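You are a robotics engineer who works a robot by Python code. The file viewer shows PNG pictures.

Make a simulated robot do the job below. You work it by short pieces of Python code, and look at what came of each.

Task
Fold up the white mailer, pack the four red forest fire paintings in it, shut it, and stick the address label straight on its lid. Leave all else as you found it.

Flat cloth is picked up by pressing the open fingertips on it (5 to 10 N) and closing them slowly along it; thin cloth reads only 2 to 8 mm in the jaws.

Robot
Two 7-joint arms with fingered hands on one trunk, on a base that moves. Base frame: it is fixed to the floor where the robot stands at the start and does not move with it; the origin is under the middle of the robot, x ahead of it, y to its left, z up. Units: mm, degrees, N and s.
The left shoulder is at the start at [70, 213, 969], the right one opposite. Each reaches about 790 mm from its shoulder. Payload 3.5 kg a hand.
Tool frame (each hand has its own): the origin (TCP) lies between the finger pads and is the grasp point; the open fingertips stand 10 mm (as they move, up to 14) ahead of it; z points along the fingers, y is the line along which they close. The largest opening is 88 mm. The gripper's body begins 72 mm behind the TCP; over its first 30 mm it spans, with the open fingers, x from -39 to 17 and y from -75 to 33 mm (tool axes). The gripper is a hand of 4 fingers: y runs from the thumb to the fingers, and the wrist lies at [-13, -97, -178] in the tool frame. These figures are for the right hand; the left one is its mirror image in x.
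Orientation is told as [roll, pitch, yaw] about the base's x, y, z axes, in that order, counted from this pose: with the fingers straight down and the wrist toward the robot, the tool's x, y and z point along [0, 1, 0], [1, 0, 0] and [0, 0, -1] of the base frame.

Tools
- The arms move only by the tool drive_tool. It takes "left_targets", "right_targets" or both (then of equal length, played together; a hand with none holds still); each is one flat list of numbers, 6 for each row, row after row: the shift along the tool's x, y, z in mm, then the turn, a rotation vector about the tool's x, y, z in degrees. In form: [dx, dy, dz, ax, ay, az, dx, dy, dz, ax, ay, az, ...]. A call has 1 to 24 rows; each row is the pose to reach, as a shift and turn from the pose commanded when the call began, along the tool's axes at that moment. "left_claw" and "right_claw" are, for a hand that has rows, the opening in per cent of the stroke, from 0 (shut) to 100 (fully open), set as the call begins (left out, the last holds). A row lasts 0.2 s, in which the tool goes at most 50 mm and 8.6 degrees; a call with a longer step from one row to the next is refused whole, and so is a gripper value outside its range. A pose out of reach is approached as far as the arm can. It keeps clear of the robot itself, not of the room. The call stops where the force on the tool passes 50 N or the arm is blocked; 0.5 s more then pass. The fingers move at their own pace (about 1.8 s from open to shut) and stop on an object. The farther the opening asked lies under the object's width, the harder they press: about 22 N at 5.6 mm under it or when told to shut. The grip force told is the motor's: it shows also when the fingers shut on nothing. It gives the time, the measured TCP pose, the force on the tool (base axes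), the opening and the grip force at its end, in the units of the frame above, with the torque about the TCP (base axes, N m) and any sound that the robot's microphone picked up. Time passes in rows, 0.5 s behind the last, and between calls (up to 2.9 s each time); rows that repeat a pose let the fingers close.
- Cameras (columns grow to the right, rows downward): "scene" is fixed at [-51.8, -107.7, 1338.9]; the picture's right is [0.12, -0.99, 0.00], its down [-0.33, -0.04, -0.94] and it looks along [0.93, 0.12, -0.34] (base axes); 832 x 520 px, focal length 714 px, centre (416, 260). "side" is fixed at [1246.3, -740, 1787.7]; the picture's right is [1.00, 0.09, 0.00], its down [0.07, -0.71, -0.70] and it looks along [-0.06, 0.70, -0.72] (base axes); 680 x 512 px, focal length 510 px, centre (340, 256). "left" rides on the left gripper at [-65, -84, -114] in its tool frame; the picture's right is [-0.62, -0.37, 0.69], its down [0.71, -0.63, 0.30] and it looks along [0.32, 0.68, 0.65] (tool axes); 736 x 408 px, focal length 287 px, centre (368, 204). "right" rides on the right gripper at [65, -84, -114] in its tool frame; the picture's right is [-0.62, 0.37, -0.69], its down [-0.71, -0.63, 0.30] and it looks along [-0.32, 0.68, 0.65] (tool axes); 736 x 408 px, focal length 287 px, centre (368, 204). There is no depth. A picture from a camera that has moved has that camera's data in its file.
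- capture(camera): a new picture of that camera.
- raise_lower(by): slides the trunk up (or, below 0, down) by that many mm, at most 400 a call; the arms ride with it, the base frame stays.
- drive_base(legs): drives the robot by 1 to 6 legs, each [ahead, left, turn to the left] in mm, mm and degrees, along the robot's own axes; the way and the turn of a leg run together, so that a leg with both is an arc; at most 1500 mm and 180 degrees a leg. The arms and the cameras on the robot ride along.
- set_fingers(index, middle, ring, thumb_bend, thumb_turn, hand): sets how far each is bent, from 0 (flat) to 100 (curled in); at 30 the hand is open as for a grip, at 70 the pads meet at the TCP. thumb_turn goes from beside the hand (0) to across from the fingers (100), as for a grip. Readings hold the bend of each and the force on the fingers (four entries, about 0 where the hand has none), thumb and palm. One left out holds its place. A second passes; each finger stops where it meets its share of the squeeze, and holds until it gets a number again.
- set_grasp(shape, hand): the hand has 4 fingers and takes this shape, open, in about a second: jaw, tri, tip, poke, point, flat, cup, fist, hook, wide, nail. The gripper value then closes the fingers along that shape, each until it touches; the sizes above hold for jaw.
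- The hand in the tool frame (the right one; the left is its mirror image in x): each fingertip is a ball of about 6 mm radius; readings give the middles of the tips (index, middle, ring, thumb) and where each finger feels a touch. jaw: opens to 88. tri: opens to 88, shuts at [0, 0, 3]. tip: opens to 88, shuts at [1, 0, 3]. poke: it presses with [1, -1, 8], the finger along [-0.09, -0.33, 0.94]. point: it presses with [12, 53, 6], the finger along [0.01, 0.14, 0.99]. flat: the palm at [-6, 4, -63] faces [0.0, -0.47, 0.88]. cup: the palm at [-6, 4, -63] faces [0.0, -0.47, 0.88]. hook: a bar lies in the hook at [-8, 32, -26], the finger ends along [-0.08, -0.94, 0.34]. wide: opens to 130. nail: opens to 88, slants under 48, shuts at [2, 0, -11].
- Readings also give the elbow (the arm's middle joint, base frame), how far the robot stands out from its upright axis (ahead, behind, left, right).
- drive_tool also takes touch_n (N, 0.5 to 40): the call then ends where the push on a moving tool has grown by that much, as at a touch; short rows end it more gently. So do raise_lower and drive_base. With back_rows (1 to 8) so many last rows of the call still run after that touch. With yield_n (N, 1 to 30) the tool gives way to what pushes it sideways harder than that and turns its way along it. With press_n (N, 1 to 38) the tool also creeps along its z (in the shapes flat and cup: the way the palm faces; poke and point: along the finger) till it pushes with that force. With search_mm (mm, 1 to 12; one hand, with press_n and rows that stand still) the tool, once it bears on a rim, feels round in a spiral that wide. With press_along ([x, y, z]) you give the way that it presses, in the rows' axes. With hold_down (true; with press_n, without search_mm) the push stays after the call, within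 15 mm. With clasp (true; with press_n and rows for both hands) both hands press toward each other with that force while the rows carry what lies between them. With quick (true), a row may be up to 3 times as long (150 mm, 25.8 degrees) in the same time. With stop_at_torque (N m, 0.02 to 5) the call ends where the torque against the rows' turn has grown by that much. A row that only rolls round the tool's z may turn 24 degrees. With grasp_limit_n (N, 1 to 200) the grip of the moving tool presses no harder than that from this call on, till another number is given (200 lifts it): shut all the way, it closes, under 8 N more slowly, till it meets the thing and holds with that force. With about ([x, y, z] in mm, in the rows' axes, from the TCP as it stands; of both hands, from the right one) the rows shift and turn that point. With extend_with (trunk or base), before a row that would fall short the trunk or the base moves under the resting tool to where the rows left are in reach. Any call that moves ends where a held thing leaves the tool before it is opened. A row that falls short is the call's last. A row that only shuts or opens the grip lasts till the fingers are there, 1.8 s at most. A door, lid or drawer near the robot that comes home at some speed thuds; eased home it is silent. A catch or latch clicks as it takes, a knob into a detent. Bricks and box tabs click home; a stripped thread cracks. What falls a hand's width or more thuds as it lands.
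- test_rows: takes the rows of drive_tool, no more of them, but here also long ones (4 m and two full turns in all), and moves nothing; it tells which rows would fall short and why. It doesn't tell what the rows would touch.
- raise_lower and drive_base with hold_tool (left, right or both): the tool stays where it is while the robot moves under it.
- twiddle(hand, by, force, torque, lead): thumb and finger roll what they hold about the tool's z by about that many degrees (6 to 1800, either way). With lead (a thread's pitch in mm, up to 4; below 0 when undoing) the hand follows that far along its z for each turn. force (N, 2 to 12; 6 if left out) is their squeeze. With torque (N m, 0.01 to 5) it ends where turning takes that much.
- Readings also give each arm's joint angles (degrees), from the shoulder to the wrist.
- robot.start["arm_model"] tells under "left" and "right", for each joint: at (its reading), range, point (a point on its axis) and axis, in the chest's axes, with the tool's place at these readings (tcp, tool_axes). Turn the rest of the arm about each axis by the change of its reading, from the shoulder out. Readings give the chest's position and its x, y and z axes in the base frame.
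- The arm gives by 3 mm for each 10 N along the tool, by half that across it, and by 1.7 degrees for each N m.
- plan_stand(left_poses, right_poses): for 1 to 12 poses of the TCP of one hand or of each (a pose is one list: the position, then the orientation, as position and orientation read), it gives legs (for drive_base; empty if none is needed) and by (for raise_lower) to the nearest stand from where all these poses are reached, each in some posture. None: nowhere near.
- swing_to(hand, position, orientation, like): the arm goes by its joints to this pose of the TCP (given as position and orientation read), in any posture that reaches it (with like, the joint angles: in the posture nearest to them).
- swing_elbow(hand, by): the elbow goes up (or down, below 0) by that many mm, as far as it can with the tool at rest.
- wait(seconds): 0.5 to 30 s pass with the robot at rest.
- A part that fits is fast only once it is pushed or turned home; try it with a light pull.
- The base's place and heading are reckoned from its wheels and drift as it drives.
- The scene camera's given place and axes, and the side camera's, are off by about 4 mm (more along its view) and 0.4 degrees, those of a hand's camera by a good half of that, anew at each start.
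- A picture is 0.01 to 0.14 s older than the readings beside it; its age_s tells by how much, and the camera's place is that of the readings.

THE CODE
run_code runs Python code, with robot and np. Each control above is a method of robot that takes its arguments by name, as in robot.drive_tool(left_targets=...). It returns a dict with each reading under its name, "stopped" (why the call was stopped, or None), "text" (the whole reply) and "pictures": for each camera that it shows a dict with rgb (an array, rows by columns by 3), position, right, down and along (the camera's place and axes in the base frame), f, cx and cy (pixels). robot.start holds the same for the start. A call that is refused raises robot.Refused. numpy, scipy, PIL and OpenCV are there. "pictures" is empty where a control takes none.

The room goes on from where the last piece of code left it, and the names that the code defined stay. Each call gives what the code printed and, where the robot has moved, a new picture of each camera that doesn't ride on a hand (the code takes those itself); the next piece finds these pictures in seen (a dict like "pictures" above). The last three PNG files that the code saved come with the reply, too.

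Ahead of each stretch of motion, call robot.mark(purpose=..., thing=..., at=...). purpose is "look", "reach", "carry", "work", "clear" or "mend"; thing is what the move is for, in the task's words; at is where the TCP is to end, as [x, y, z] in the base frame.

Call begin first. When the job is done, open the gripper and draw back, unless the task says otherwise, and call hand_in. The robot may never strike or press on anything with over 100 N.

Request:
begin()

```text
The code runs in /workdir/runs/start0.
clock: 0.0
left_position: [450.9, 282.8, 1009.5]
left_orientation: [0.0, 0.1, -0.1]
left_contact_force: [-0.5, 0.3, -0.4]
left_torque: [0.01, 0.01, 0.01]
left_width: 87.6
left_gripper_force: 0.1
left_shape: jaw
left_bend: [30.0, 30.0, 30.0, 30.0, 97.0]
left_finger forces: [0.0, 0.1, 0.0, 0.0, 0.1, 0.1]
left_fingertips: [[-4.1, 49.0, 2.4], [9.2, 49.4, 3.3], [22.8, 49.9, -0.1], [0.7, -50.4, 0.9]]
left_joint angles: [169.8, -20.0, -46.3, 112.3, -51.2, -27.4, 3.8]
left_elbow: [142.5, 127.6, 1244.9]
right_position: [487.1, -123.6, 1000.7]
right_orientation: [0.0, 0.1, 0.0]
right_contact_force: [-0.1, -0.2, -0.2]
right_torque: [0.0, 0.05, -0.03]
right_width: 87.8
right_gripper_force: 0.0
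right_shape: jaw
right_bend: [30.0, 30.0, 30.0, 30.0, 97.0]
right_finger forces: [0.1, 0.0, 0.1, 0.0, 0.1, 0.0]
right_fingertips: [[4.6, 49.0, 1.8], [-8.6, 49.7, 3.5], [-23.2, 49.8, -0.1], [0.6, -50.7, 1.4]]
right_joint angles: [169.8, 13.2, 34.3, 107.4, 38.1, -28.4, -3.5]
right_elbow: [142.8, -264.2, 1253.2]
trunk travel left (down, up): [-532.0, 308.0]
robot x, y, heading: [0.9, -1.2, -0.2]
stands out: [551.0, 265.0, 340.0, 331.0]
chest position: [1.5, -0.2, 968.6]
chest axes: [[1.0, 0.0, -0.0022], [0.0, 1.0, 0.0], [0.0022, 0.0, 1.0]]
at 0 s; pictures: scene, side
```

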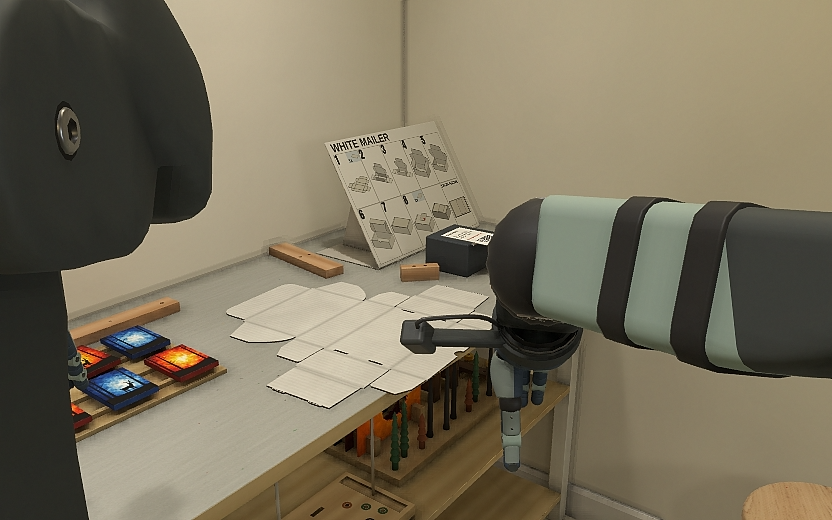

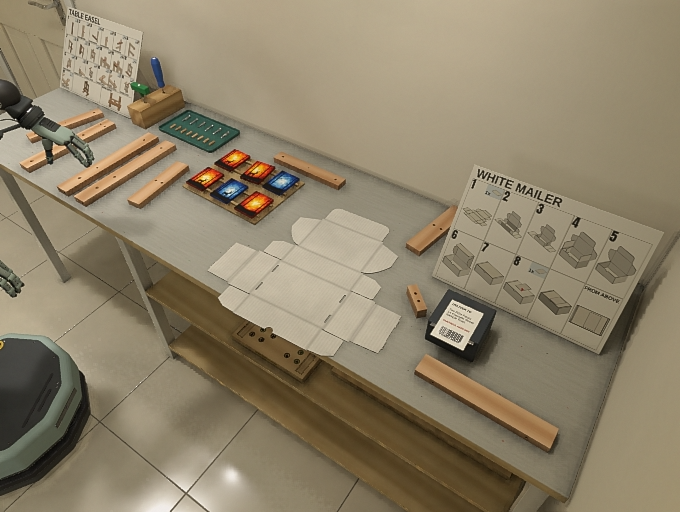

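```python
from PIL import Image
import os
print(os.getcwd())
print(robot.start.keys())
P=robot.start['pictures']
for k,v in P.items():
    print(k,{a:(b if a!='rgb' else b.shape) for a,b in v.items()})
def crop(pic,box,s,name):
    im=Image.fromarray(pic['rgb'] if isinstance(pic,dict) else pic).crop(box)
    im=im.resize((int(im.width*s),int(im.height*s)),Image.LANCZOS); im.save(name)
crop(P['side'],(420,150,680,370),5,'a.png')
crop(P['scene'],(310,110,500,280),6,'b.png')
crop(P['side'],(170,130,430,370),5,'c.png')
print(robot.start['arm_model'])
```

```text
/workdir/runs/start0
dict_keys(['stopped', 'text', 'clock', 'left_position', 'left_orientation', 'left_contact_force', 'left_torque', 'left_width', 'left_gripper_force', 'left_shape', 'left_bend', 'left_finger forces', 'left_fingertips', 'left_joint angles', 'left_elbow', 'right_position', 'right_orientation', 'right_contact_force', 'right_torque', 'right_width', 'right_gripper_force', 'right_shape', 'right_bend', 'right_finger forces', 'right_fingertips', 'right_joint angles', 'right_elbow', 'trunk travel left (down, up)', 'robot x, y, heading', 'stands out', 'chest position', 'chest axes', 'pictures', 'arm_model'])
scene {'position': array([ -51.8, -107.7, 1338.9]), 'right': array([ 0.1244, -0.9922,  0.    ]), 'down': array([-0.3344, -0.0419, -0.9415]), 'along': array([ 0.9342,  0.1171, -0.337 ]), 'f': 714.3, 'cx': 416.0, 'cy': 260.0, 'age_s': 0.046, 'rgb': (520, 832, 3)}
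right {'position': array([ 401. ,  -60.4, 1116.1]), 'right': array([ 0.3683, -0.6213,  0.6916]), 'down': array([-0.6316, -0.713 , -0.3043]), 'along': array([ 0.6822, -0.3247, -0.655 ]), 'f': 286.9, 'cx': 368.0, 'cy': 204.0, 'age_s': 0.032, 'rgb': (408, 736, 3)}
left {'position': array([ 368.4,  217.5, 1121.4]), 'right': array([-0.3696, -0.6203, -0.6918]), 'down': array([-0.6294,  0.7149, -0.3047]), 'along': array([ 0.6836,  0.3228, -0.6547]), 'f': 286.9, 'cx': 368.0, 'cy': 204.0, 'age_s': 0.04, 'rgb': (408, 736, 3)}
side {'position': array([1246.3, -740. , 1787.7]), 'right': array([0.9958, 0.0914, 0.    ]), 'down': array([ 0.0654, -0.7126, -0.6986]), 'along': array([-0.0639,  0.6956, -0.7156]), 'f': 510.4, 'cx': 340.0, 'cy': 256.0, 'age_s': 0.045, 'rgb': (512, 680, 3)}
{'left': {'at': [169.81, -20.05, -46.32, 112.34, -51.22, -27.44, 3.81], 'range': [[-66.0, 170.0], [-23.0, 147.0], [-147.0, 147.0], [2.0, 144.0], [-84.0, 84.0], [-115.0, 115.0], [-172.0, 172.0]], 'point': [[67.9, 145.4, 0.3], [67.9, 212.8, 0.3], [82.4, 182.5, 82.2], [137.2, 131.3, 276.8], [284.0, 297.8, 250.3], [349.3, 295.5, 219.3], [382.5, 295.6, 175.5]], 'axis': [[0.0, -1.0, 0.0], [-0.9846, 0.0, 0.1747], [-0.1641, 0.3428, -0.9249], [-0.6707, 0.6488, 0.3595], [0.4267, -0.0589, 0.9025], [-0.0528, -0.9978, -0.0402], [-0.6046, -0.0001, 0.7965]], 'slides': [False, False, False, False, False, False, False], 'tcp': [446.8, 283.0, 41.8], 'tool_axes': [[-0.0001, 1.0, 0.0], [1.0, 0.0001, 0.0035], [0.0035, 0.0, -1.0]]}, 'right': {'at': [169.83, 13.18, 34.35, 107.38, 38.06, -28.42, -3.5], 'range': [[-66.0, 170.0], [-23.0, 147.0], [-147.0, 147.0], [2.0, 144.0], [-84.0, 84.0], [-115.0, 115.0], [-172.0, 172.0]], 'point': [[67.9, -145.4, 0.3], [67.9, -212.9, 0.3], [82.9, -233.1, 85.2], [142.1, -264.4, 282.7], [319.4, -134.6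, 241.9], [385.3, -136.7, 212.0], [418.5, -136.7, 168.2]], 'axis': [[0.0, -1.0, 0.0], [0.9847, 0.0, -0.1743], [0.1697, -0.2281, 0.9587], [-0.5228, 0.8038, 0.2838], [-0.4115, 0.0536, -0.9098], [-0.0486, -0.9981, -0.0369], [0.6046, 0.0, -0.7965]], 'slides': [False, False, False, False, False, False, False], 'tcp': [482.8, -124.1, 34.6], 'tool_axes': [[0.0, 1.0, 0.0], [1.0, 0.0, 0.0035], [0.0035, 0.0, -1.0]]}}
at 0 s; pictures: a.png, b.png, c.png
```

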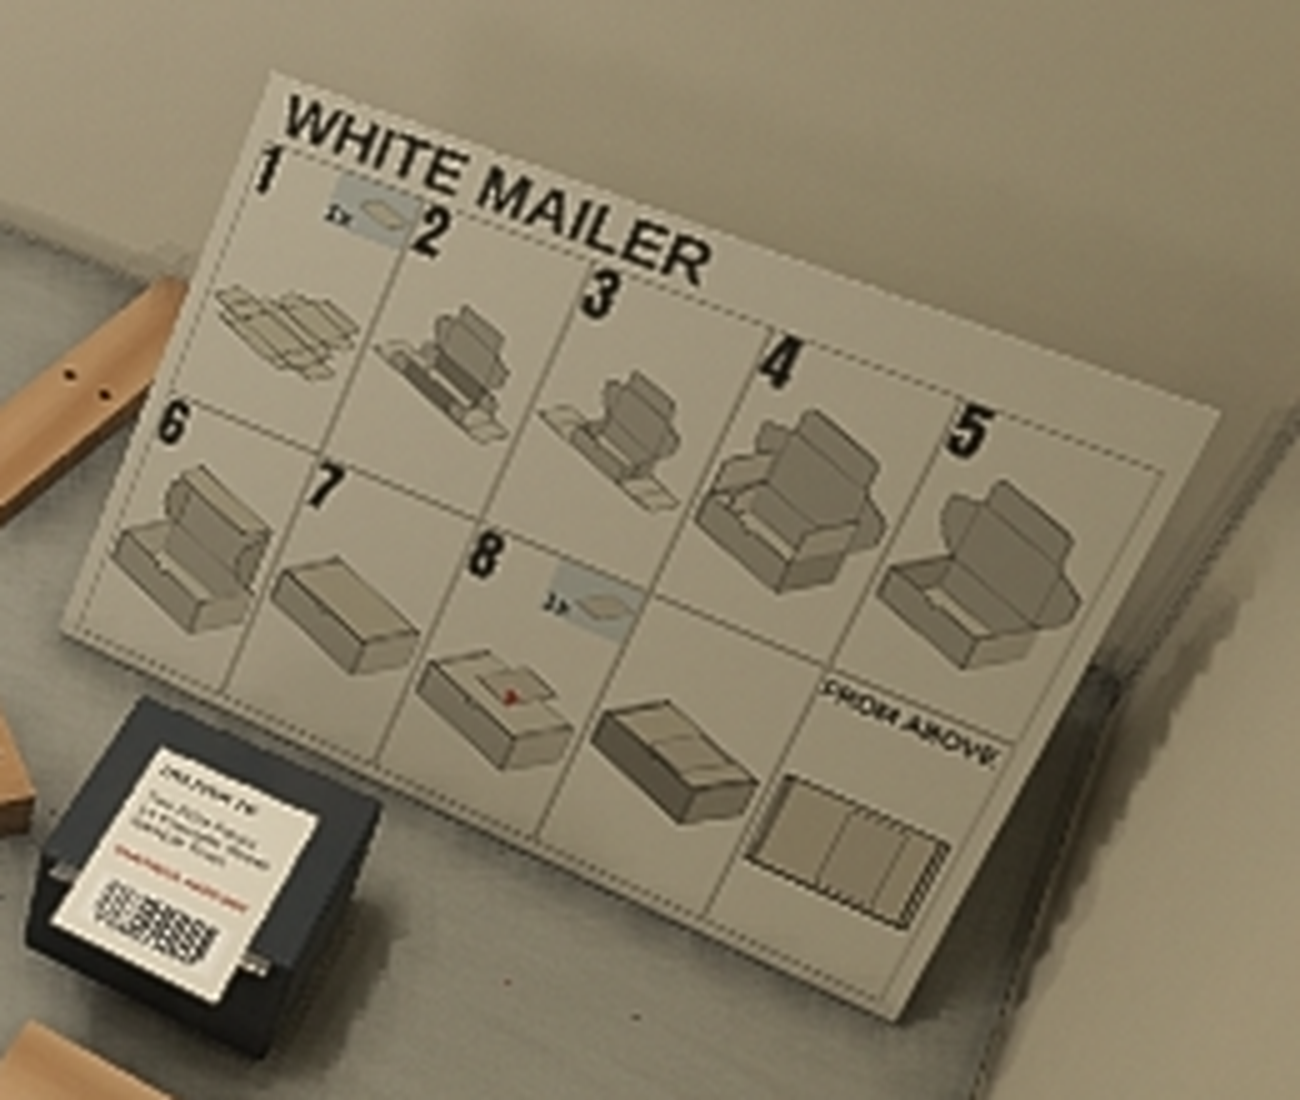

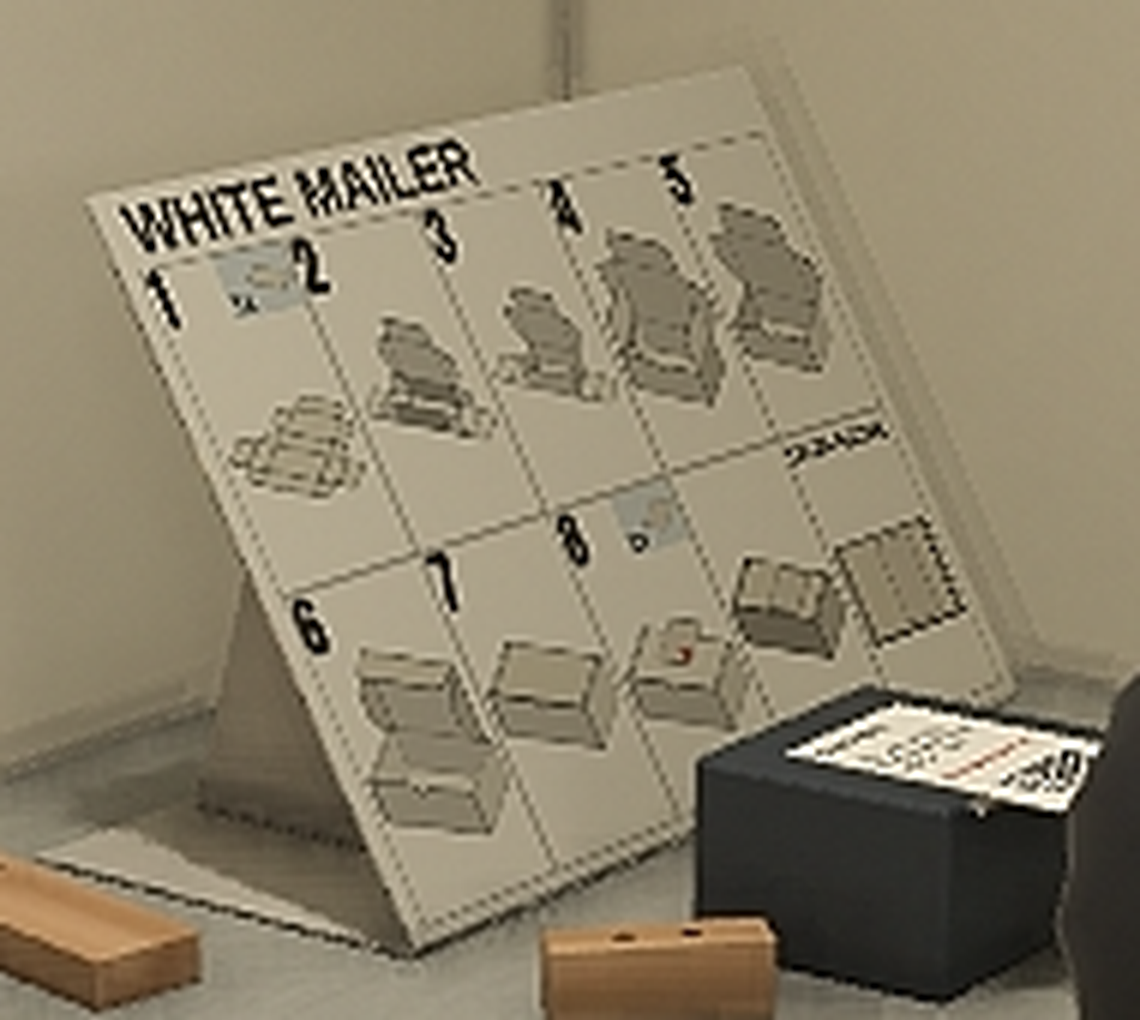

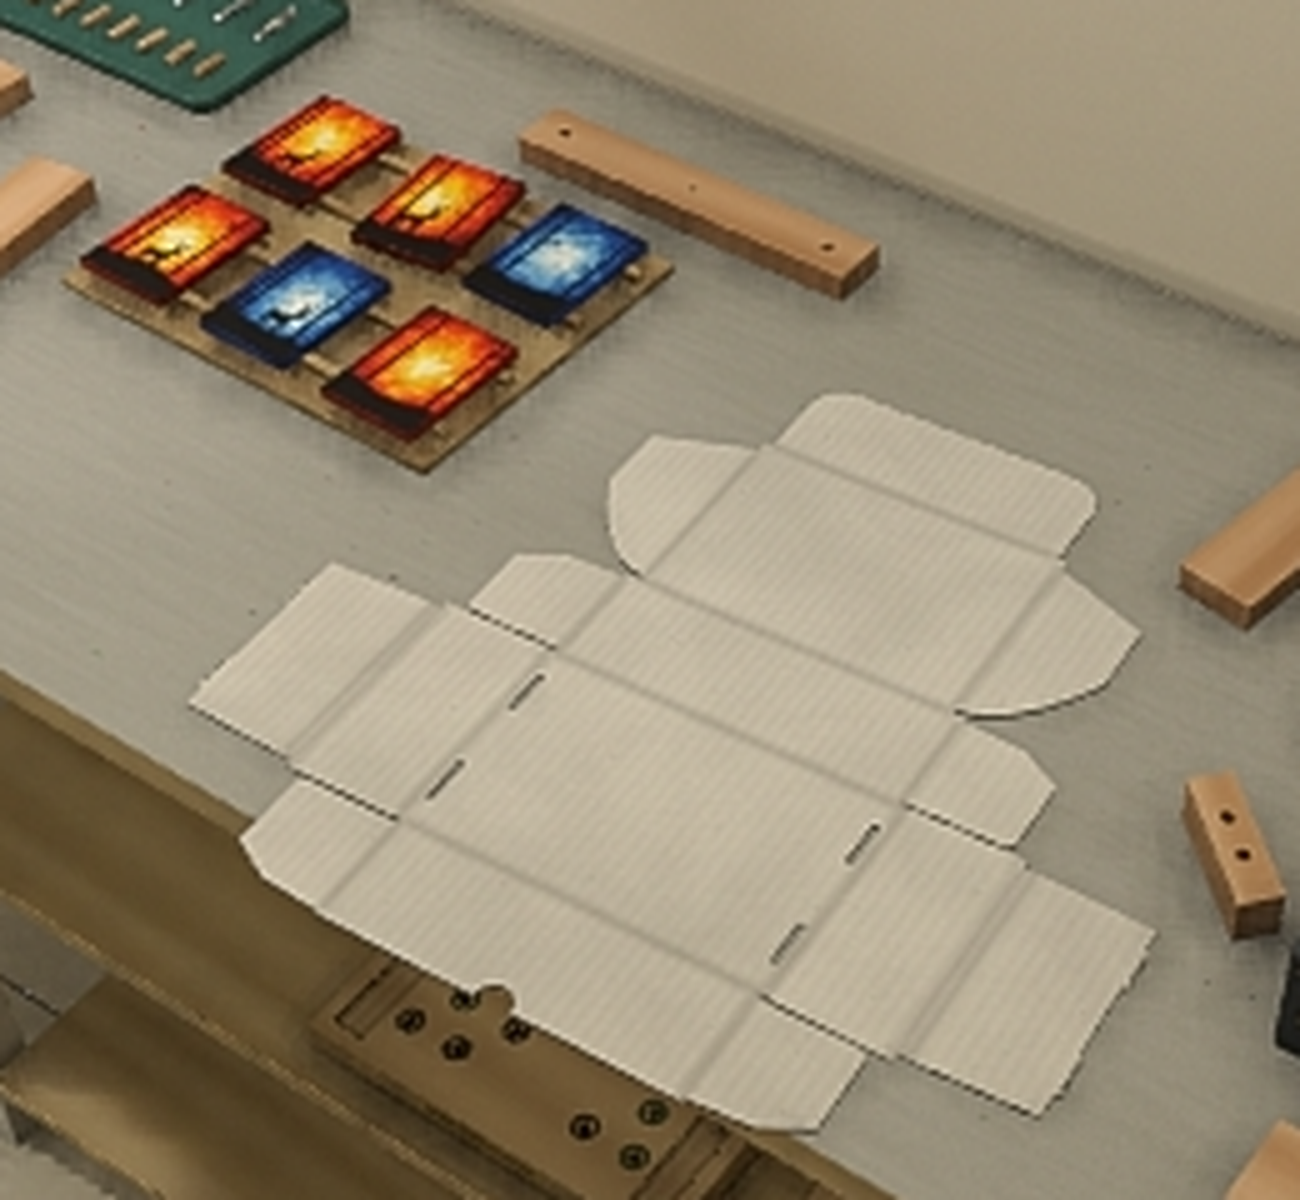

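```python
crop(P['scene'],(210,260,510,420),5,'a.png')
crop(P['left'],(0,0,736,408),2,'b.png')
crop(P['right'],(0,0,736,408),2,'c.png')
```

```text
at 0 s; pictures: a.png, b.png, c.png
```

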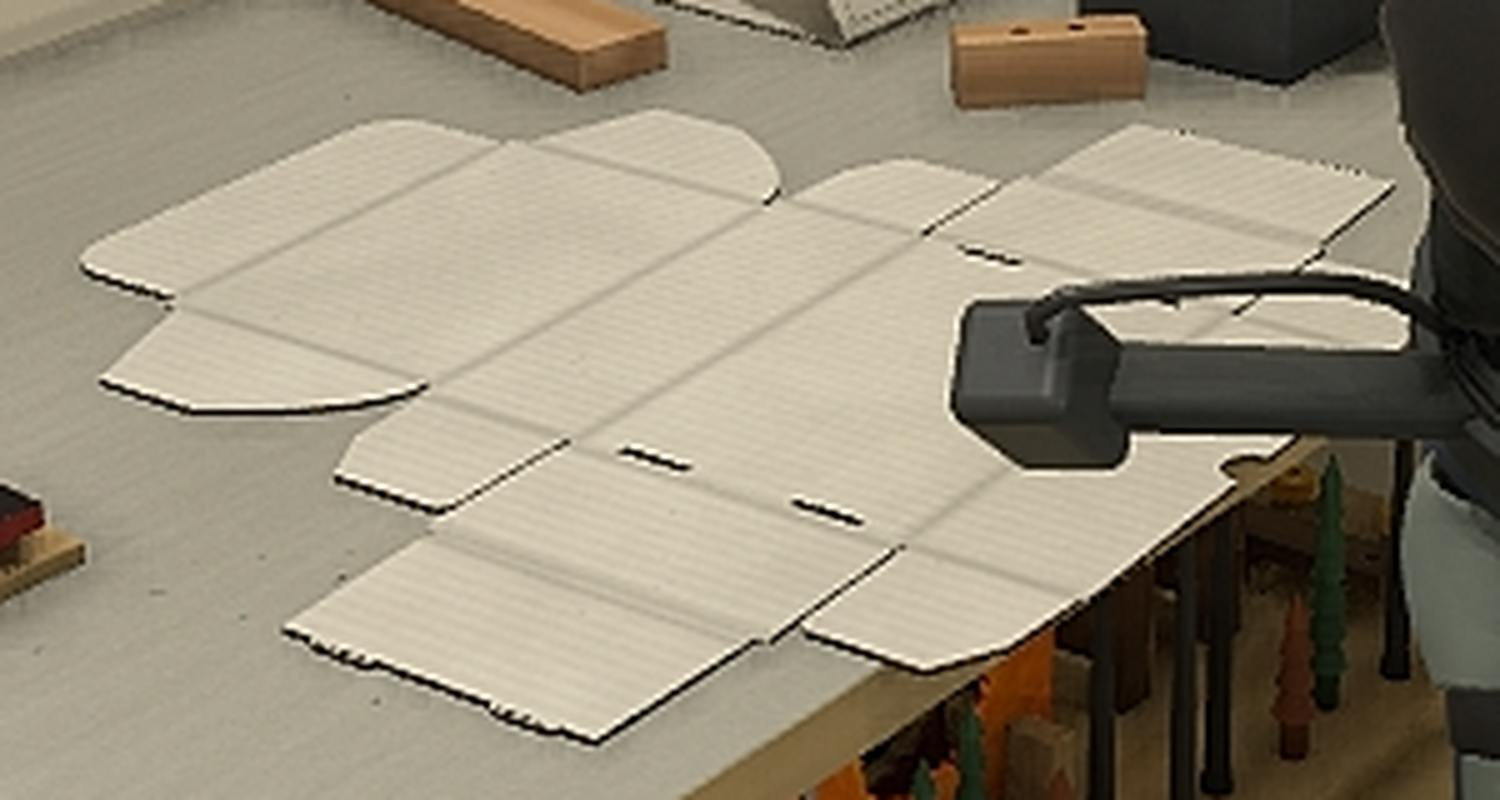

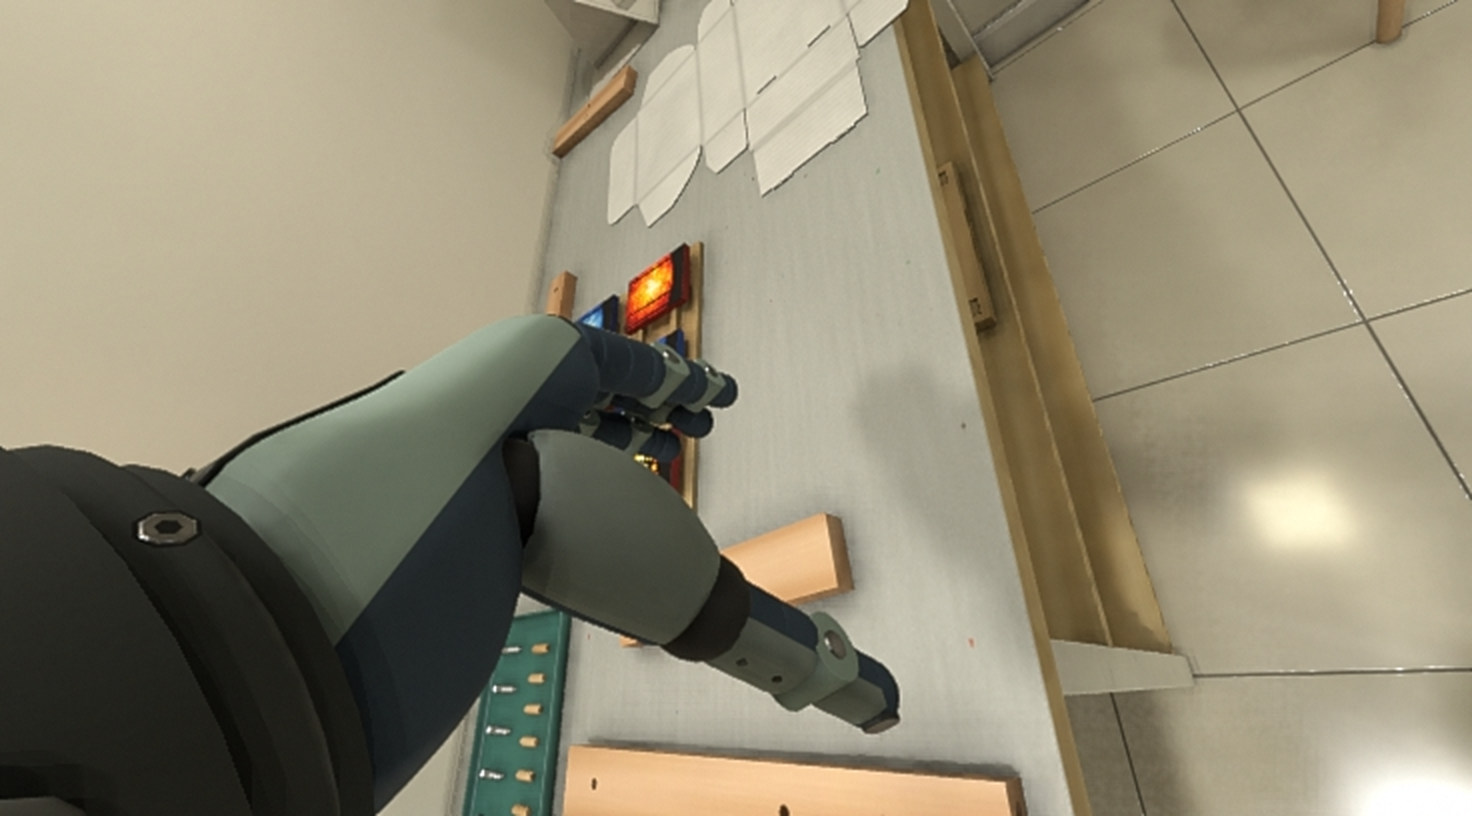

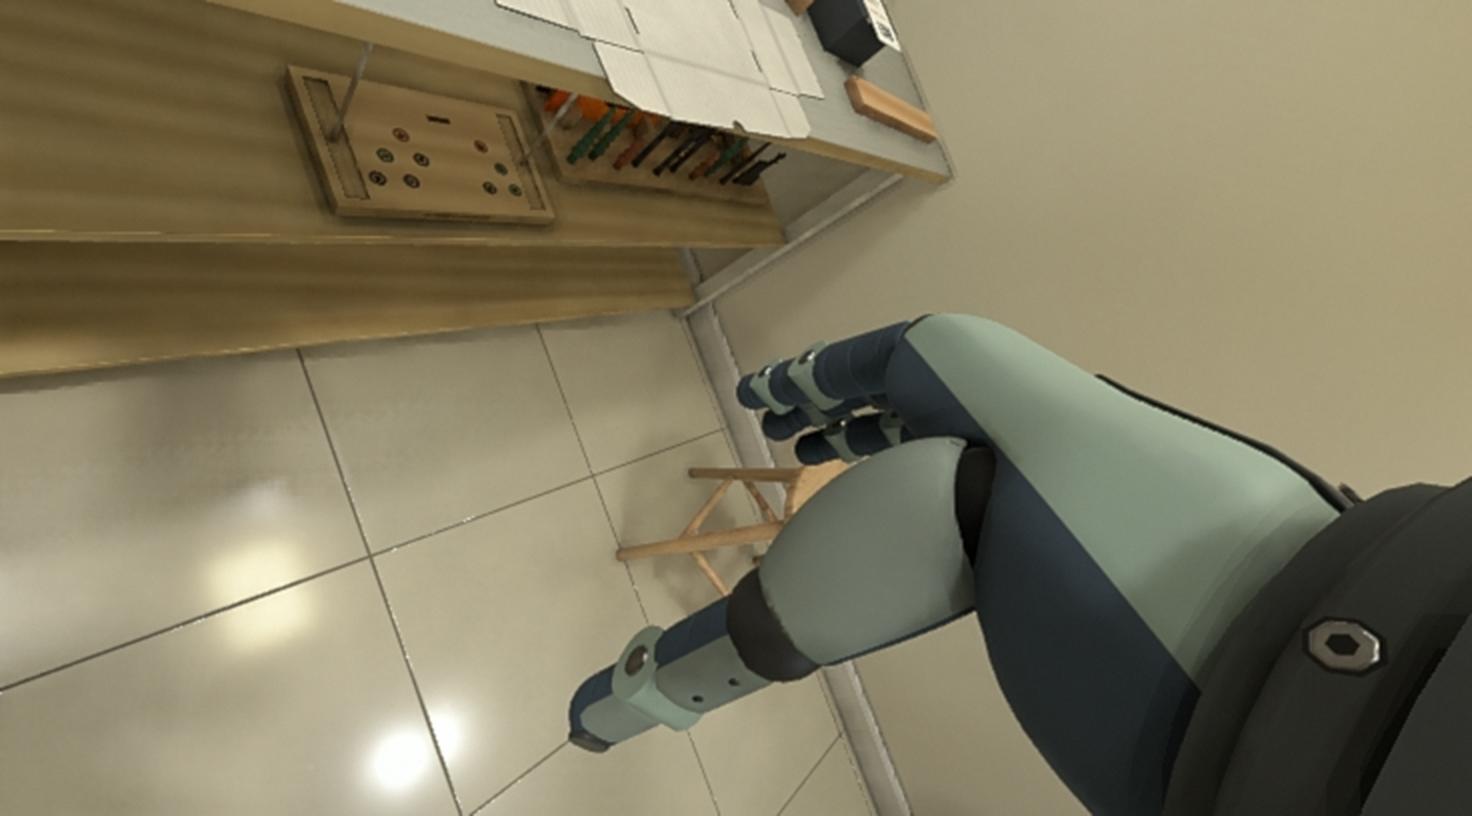

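```python
def ray(pic,u,v):
    d=np.array(pic['along'])+np.array(pic['right'])*(u-pic['cx'])/pic['f']+np.array(pic['down'])*(v-pic['cy'])/pic['f']
    return np.array(pic['position'],float),d/np.linalg.norm(d)
def tri(*rs):
    A=np.zeros((3,3));b=np.zeros(3)
    for o,d in rs:
        M=np.eye(3)-np.outer(d,d);A+=M;b+=M@o
    p=np.linalg.solve(A,b)
    return p,[np.linalg.norm(np.cross(p-o,d)) for o,d in rs]
def onz(pic,u,v,z):
    o,d=ray(pic,u,v);return o+d*(z-o[2])/d[2]
def proj(pic,p):
    q=np.array(p,float)-np.array(pic['position'])
    z=q@np.array(pic['along'])
    return np.stack([pic['cx']+pic['f']*(q@np.array(pic['right']))/z,pic['cy']+pic['f']*(q@np.array(pic['down']))/z],-1)
np.set_printoptions(precision=1,suppress=True,linewidth=150)
cs=[((556,650),(570,442)),((398,820),(902,546)),((905,805),(922,235)),((332,563),(283,630)),((190,703),(597,742)),((1156,933),(1135,125)),((1040,1114),(1394,185)),((655,436),(100,381)),((1140,634),(657,111))]
for a,b in cs:
    p,e=tri(ray(P['side'],170+a[0]/5,130+a[1]/5),ray(P['scene'],210+b[0]/5,260+b[1]/5))
    print(p,np.array(e))
```

```text
[1002.   184.5  798.1] [5.9 5.9]
[942.7  61.5 797.9] [4.9 4.9]
[1196.2   95.2  795.2] [6.2 6.2]
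[867.2 239.3 798.6] [5.5 5.5]
[816.8 129.8 798.1] [5.1 5.1]
[1323.6   25.7  794. ] [6.6 6.6]
[1271.4  -82.9  793.9] [6.4 6.4]
[1030.2  360.   797.7] [6.7 6.7]
[1313.5  226.1  795.2] [7.2 7.2]
at 0 s; pictures: none, as the robot has not moved
```

```python
import cv2
from PIL import ImageDraw
def topview(pic,org,ang,xr,yr,z,s,name=None,grid=50):
    c,sn=np.cos(np.radians(ang)),np.sin(np.radians(ang))
    ex=np.array([c,sn,0]);ey=np.array([-sn,c,0])
    xs=np.arange(xr[0],xr[1],1/s);ys=np.arange(yr[1],yr[0],-1/s)
    X,Y=np.meshgrid(xs,ys)
    W=np.array([org[0],org[1],z])+X[...,None]*ex+Y[...,None]*ey
    uv=proj(pic,W).astype(np.float32)
    im=cv2.remap(np.ascontiguousarray(pic['rgb']),uv[...,0]-0.5,uv[...,1]-0.5,cv2.INTER_CUBIC)
    im=Image.fromarray(im);d=ImageDraw.Draw(im,'RGBA')
    if grid:
        for x in range(int(np.ceil(xr[0]/grid))*grid,xr[1],grid):
            d.line([((x-xr[0])*s,0),((x-xr[0])*s,im.height)],fill=(0,0,255,60));d.text(((x-xr[0])*s+2,2),str(x),fill=(255,0,0))
        for y in range(int(np.ceil(yr[0]/grid))*grid,yr[1],grid):
            d.line([(0,(yr[1]-y)*s),(im.width,(yr[1]-y)*s)],fill=(0,0,255,60));d.text((2,(yr[1]-y)*s+2),str(y),fill=(255,0,0))
    if name: im.save(name)
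    return im
topview(P['side'],(1069,78),-24.7,(-800,800),(-400,500),796,1,'a.png',100)
topview(P['side'],(1069,78),-24.7,(-280,280),(-170,340),796,2.5,'b.png')
topview(P['scene'],(1069,78),-24.7,(-280,280),(-170,340),796,2.5,'c.png')
```

```text
at 0 s; pictures: a.png, b.png, c.png
```

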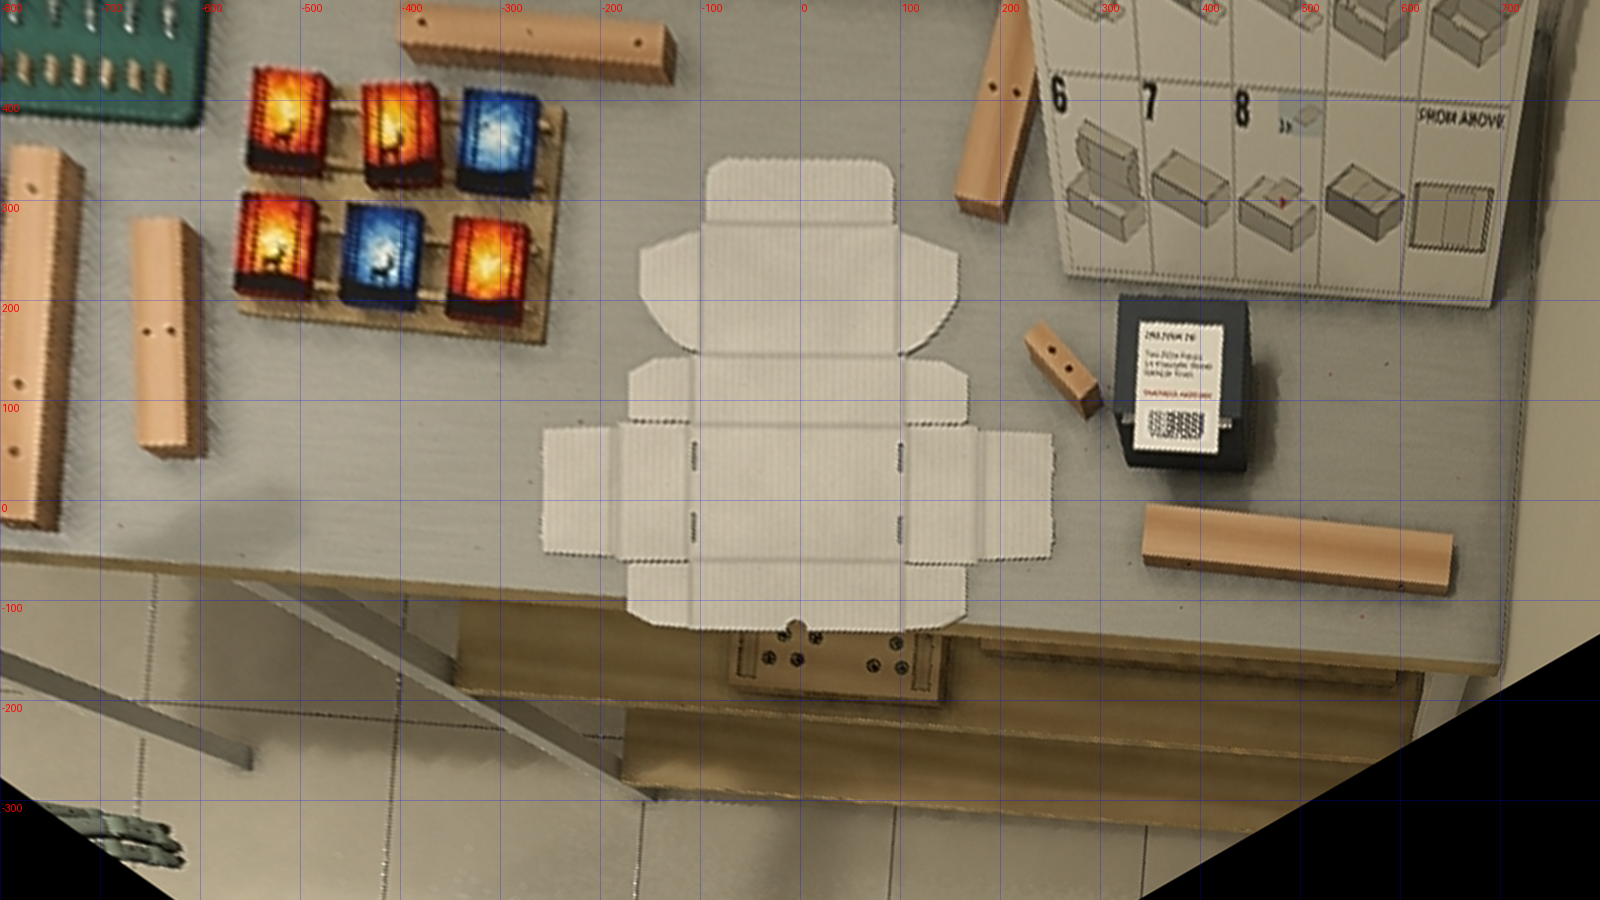

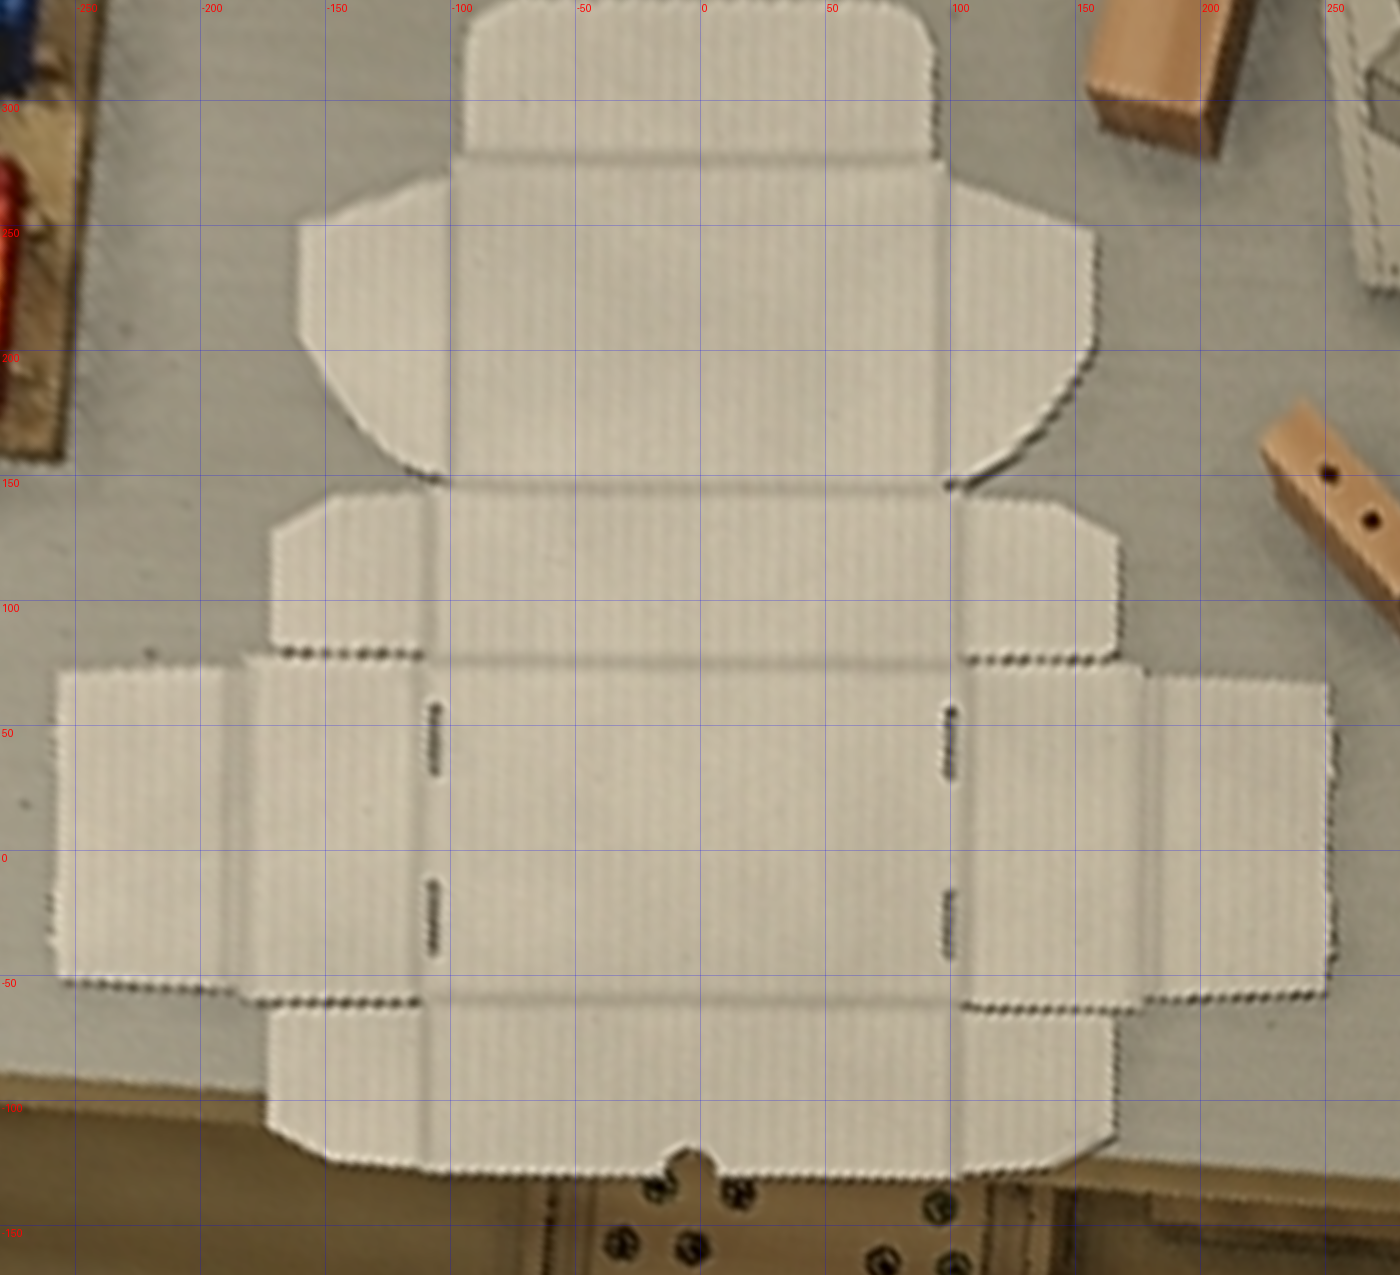

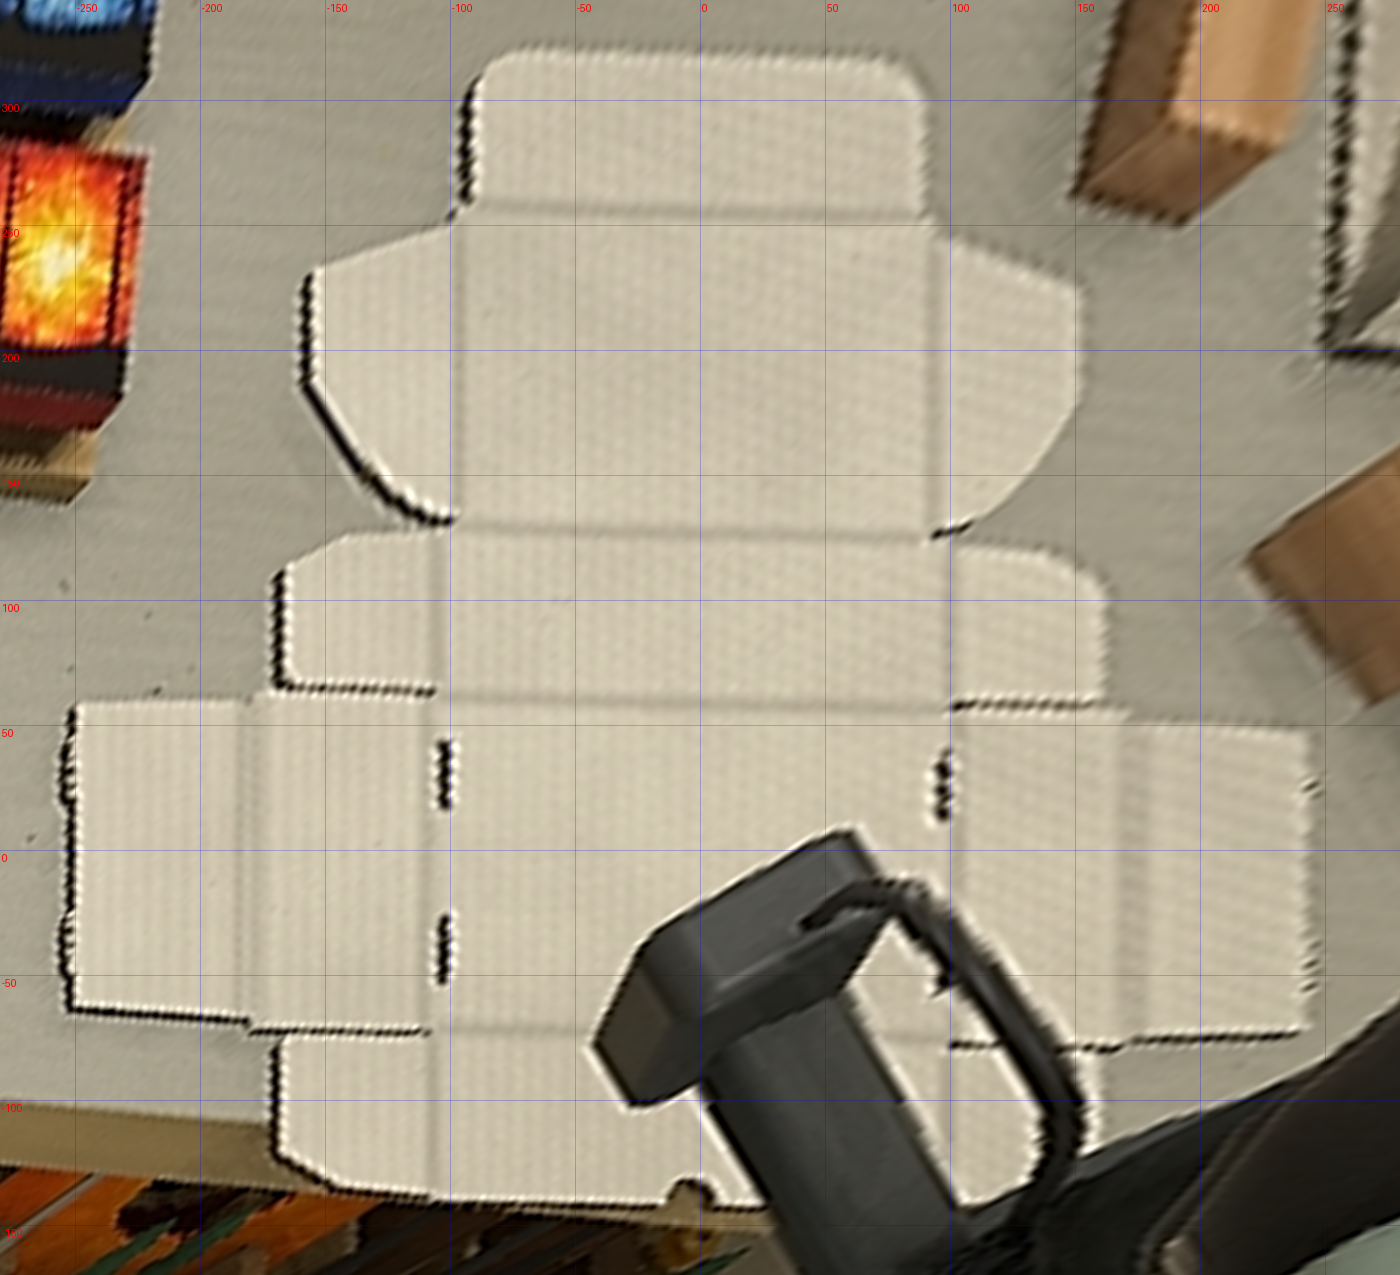

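```python
import time
from scipy.spatial.transform import Rotation as Rot
AM=robot.start['arm_model']
def fk(h,q,full=False):
    m=AM[h];R=np.eye(3);t=np.zeros(3);pts=[];axs=[]
    for i in range(7):
        a=np.array(m['axis'][i]);a=a/np.linalg.norm(a);p=np.array(m['point'][i])
        pts.append(R@p+t);axs.append(R@a)
        Ri=Rot.from_rotvec(a*np.radians(q[i]-m['at'][i])).as_matrix()
        t=t+R@(p-Ri@p);R=R@Ri
    T=R@np.array(m['tcp'])+t;Rt=R@np.array(m['tool_axes']).T
    return (T,Rt,np.array(pts),np.array(axs)) if full else (T,Rt)
for h in('left','right'):
    T,Rt,pts,axs=fk(h,[0]*7,True)
    print(h,T);print(np.round(Rt,2).tolist());print(pts);print(np.round(axs,2).tolist())
# stool, shelves
print('stool foot',onz(P['right'],310,277,0),onz(P['right'],345,236,0))
for z in (450,550,650): print('seat edge',z,onz(P['scene'],742,510,z),onz(P['scene'],790,483,z),onz(P['right'],395,247,z))
print('table leg feet',onz(P['side'],67,282,0),onz(P['side'],173,357,0),onz(P['right'],345,157,0))
print('robot base',onz(P['side'],88,400,50),onz(P['side'],50,470,50),onz(P['side'],0,495,50))
print('table edge',onz(P['side'],0,167,796),onz(P['side'],566,499,796))
print(robot.start['text'])
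```

```text
left [  40.1  200.3 -789.2]
[[-0.0, 0.8, -0.6], [1.0, 0.0, 0.0], [0.0, -0.6, -0.8]]
[[  67.9  145.4    0.3]
 [  67.9  212.8    0.3]
 [  68.1  212.9  -88.2]
 [  39.7  212.8 -294.8]
 [  69.1  212.9 -516.4]
 [  69.3  212.8 -588.8]
 [  69.4  212.9 -643.7]]
[[0.0, -1.0, 0.0], [1.0, 0.0, 0.0], [-0.0, -0.0, 1.0], [-0.0, 1.0, -0.0], [1.0, 0.0, 0.0], [0.0, -1.0, -0.0], [-0.0, -0.0, 1.0]]
right [  40.2 -200.4 -789.1]
[[0.0, 0.8, -0.6], [1.0, -0.0, 0.0], [-0.0, -0.6, -0.8]]
[[  67.9 -145.4    0.3]
 [  67.9 -212.9    0.3]
 [  68.1 -212.9  -88.2]
 [  39.7 -213.  -294.9]
 [  69.1 -213.  -516.4]
 [  69.3 -213.  -588.8]
 [  69.4 -213.  -643.8]]
[[0.0, -1.0, 0.0], [-1.0, 0.0, -0.0], [0.0, -0.0, -1.0], [0.0, 1.0, -0.0], [-1.0, 0.0, -0.0], [-0.0, -1.0, 0.0], [0.0, -0.0, -1.0]]
stool foot [ 973.  -547.3    0. ] [1274.  -591.8    0. ]
seat edge 450 [1113.7 -575.   450. ] [1209.1 -693.1  450. ] [1053.1 -574.   450. ]
seat edge 550 [ 982.6 -522.4  550. ] [1067.2 -627.2  550. ] [ 955.2 -496.9  550. ]
seat edge 650 [ 851.5 -469.9  650. ] [ 925.4 -561.4  650. ] [ 857.3 -419.8  650. ]
table leg feet [-165.4  712.7   -0. ] [457.4 358.5   0. ] [1678.5 -327.5    0. ]
robot base [223.7 115.7  50. ] [ 208.6 -145.7   50. ] [  85.4 -238.3   50. ]
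table edge [ 12.7 527.6 796. ] [1632.5 -364.6  796. ]
clock: 0.0
left_position: [450.9, 282.8, 1009.5]
left_orientation: [0.0, 0.1, -0.1]
left_contact_force: [-0.5, 0.3, -0.4]
left_torque: [0.01, 0.01, 0.01]
left_width: 87.6
left_gripper_force: 0.1
left_shape: jaw
left_bend: [30.0, 30.0, 30.0, 30.0, 97.0]
left_finger forces: [0.0, 0.1, 0.0, 0.0, 0.1, 0.1]
left_fingertips: [[-4.1, 49.0, 2.4], [9.2, 49.4, 3.3], [22.8, 49.9, -0.1], [0.7, -50.4, 0.9]]
left_joint angles: [169.8, -20.0, -46.3, 112.3, -51.2, -27.4, 3.8]
left_elbow: [142.5, 127.6, 1244.9]
right_position: [487.1, -123.6, 1000.7]
right_orientation: [0.0, 0.1, 0.0]
right_contact_force: [-0.1, -0.2, -0.2]
right_torque: [0.0, 0.05, -0.03]
right_width: 87.8
right_gripper_force: 0.0
right_shape: jaw
right_bend: [30.0, 30.0, 30.0, 30.0, 97.0]
right_finger forces: [0.1, 0.0, 0.1, 0.0, 0.1, 0.0]
right_fingertips: [[4.6, 49.0, 1.8], [-8.6, 49.7, 3.5], [-23.2, 49.8, -0.1], [0.6, -50.7, 1.4]]
right_joint angles: [169.8, 13.2, 34.3, 107.4, 38.1, -28.4, -3.5]
right_elbow: [142.8, -264.2, 1253.2]
trunk travel left (down, up): [-532.0, 308.0]
robot x, y, heading: [0.9, -1.2, -0.2]
stands out: [551.0, 265.0, 340.0, 331.0]
chest position: [1.5, -0.2, 968.6]
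chest axes: [[1.0, 0.0, -0.0022], [0.0, 1.0, 0.0], [0.0022, 0.0, 1.0]]
at 0 s; pictures: none, as the robot has not moved
```

```python
robot.mark(purpose="reach",thing="white mailer",at=[487,-124,1000])
r=robot.set_grasp(shape='nail',hand='right')
print(r['text'])
def cap(c):
    r=robot.capture(camera=c)
    return r['pictures'][c]
pr=cap('right');ps=cap('scene')
crop(pr,(240,130,560,400),4,'a.png')
crop(ps,(440,300,620,490),6,'b.png')
crop(P['right'],(290,210,430,320),8,'c.png')
```

```text
clock: 0.9
left_position: [451.0, 282.8, 1009.9]
left_orientation: [0.0, 0.1, -0.1]
left_contact_force: [0.2, 0.4, 0.4]
left_torque: [0.0, 0.05, 0.0]
left_width: 87.6
left_gripper_force: 0.1
left_shape: jaw
left_bend: [30.0, 30.0, 30.0, 30.0, 97.0]
left_finger forces: [0.0, 0.0, 0.0, 0.0, 0.0, 0.0]
left_fingertips: [[-4.1, 49.0, 2.4], [9.2, 49.4, 3.3], [22.8, 49.9, -0.1], [0.7, -50.4, 0.9]]
left_joint angles: [169.8, -20.0, -46.3, 112.2, -51.2, -27.6, 3.9]
left_elbow: [139.3, 131.4, 1241.2]
right_position: [487.2, -123.7, 1001.1]
right_orientation: [0.0, 0.1, 0.0]
right_contact_force: [0.4, -0.6, -0.4]
right_torque: [-0.01, 0.02, 0.07]
right_width: 87.8
right_gripper_force: 0.2
right_shape: nail
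right_bend: [31.0, 90.0, 93.0, 33.0, 97.0]
right_finger forces: [0.1, 0.1, 0.0, 0.0, 0.0, 0.0]
right_fingertips: [[1.0, 48.8, 1.6], [-7.4, -2.8, -34.8], [-21.3, -6.6, -43.1], [0.6, -50.7, 1.4]]
right_joint angles: [169.8, 13.2, 34.3, 107.3, 38.1, -28.6, -3.6]
right_elbow: [142.8, -264.2, 1253.2]
trunk travel left (down, up): [-532.0, 308.0]
robot x, y, heading: [0.9, -1.2, -0.2]
stands out: [544.0, 265.0, 340.0, 330.0]
chest position: [1.5, -0.2, 968.6]
chest axes: [[1.0, 0.0, -0.0022], [0.0, 1.0, 0.0], [0.0022, 0.0, 1.0]]
at 1 s; pictures: scene, side, a.png, b.png, c.png
```

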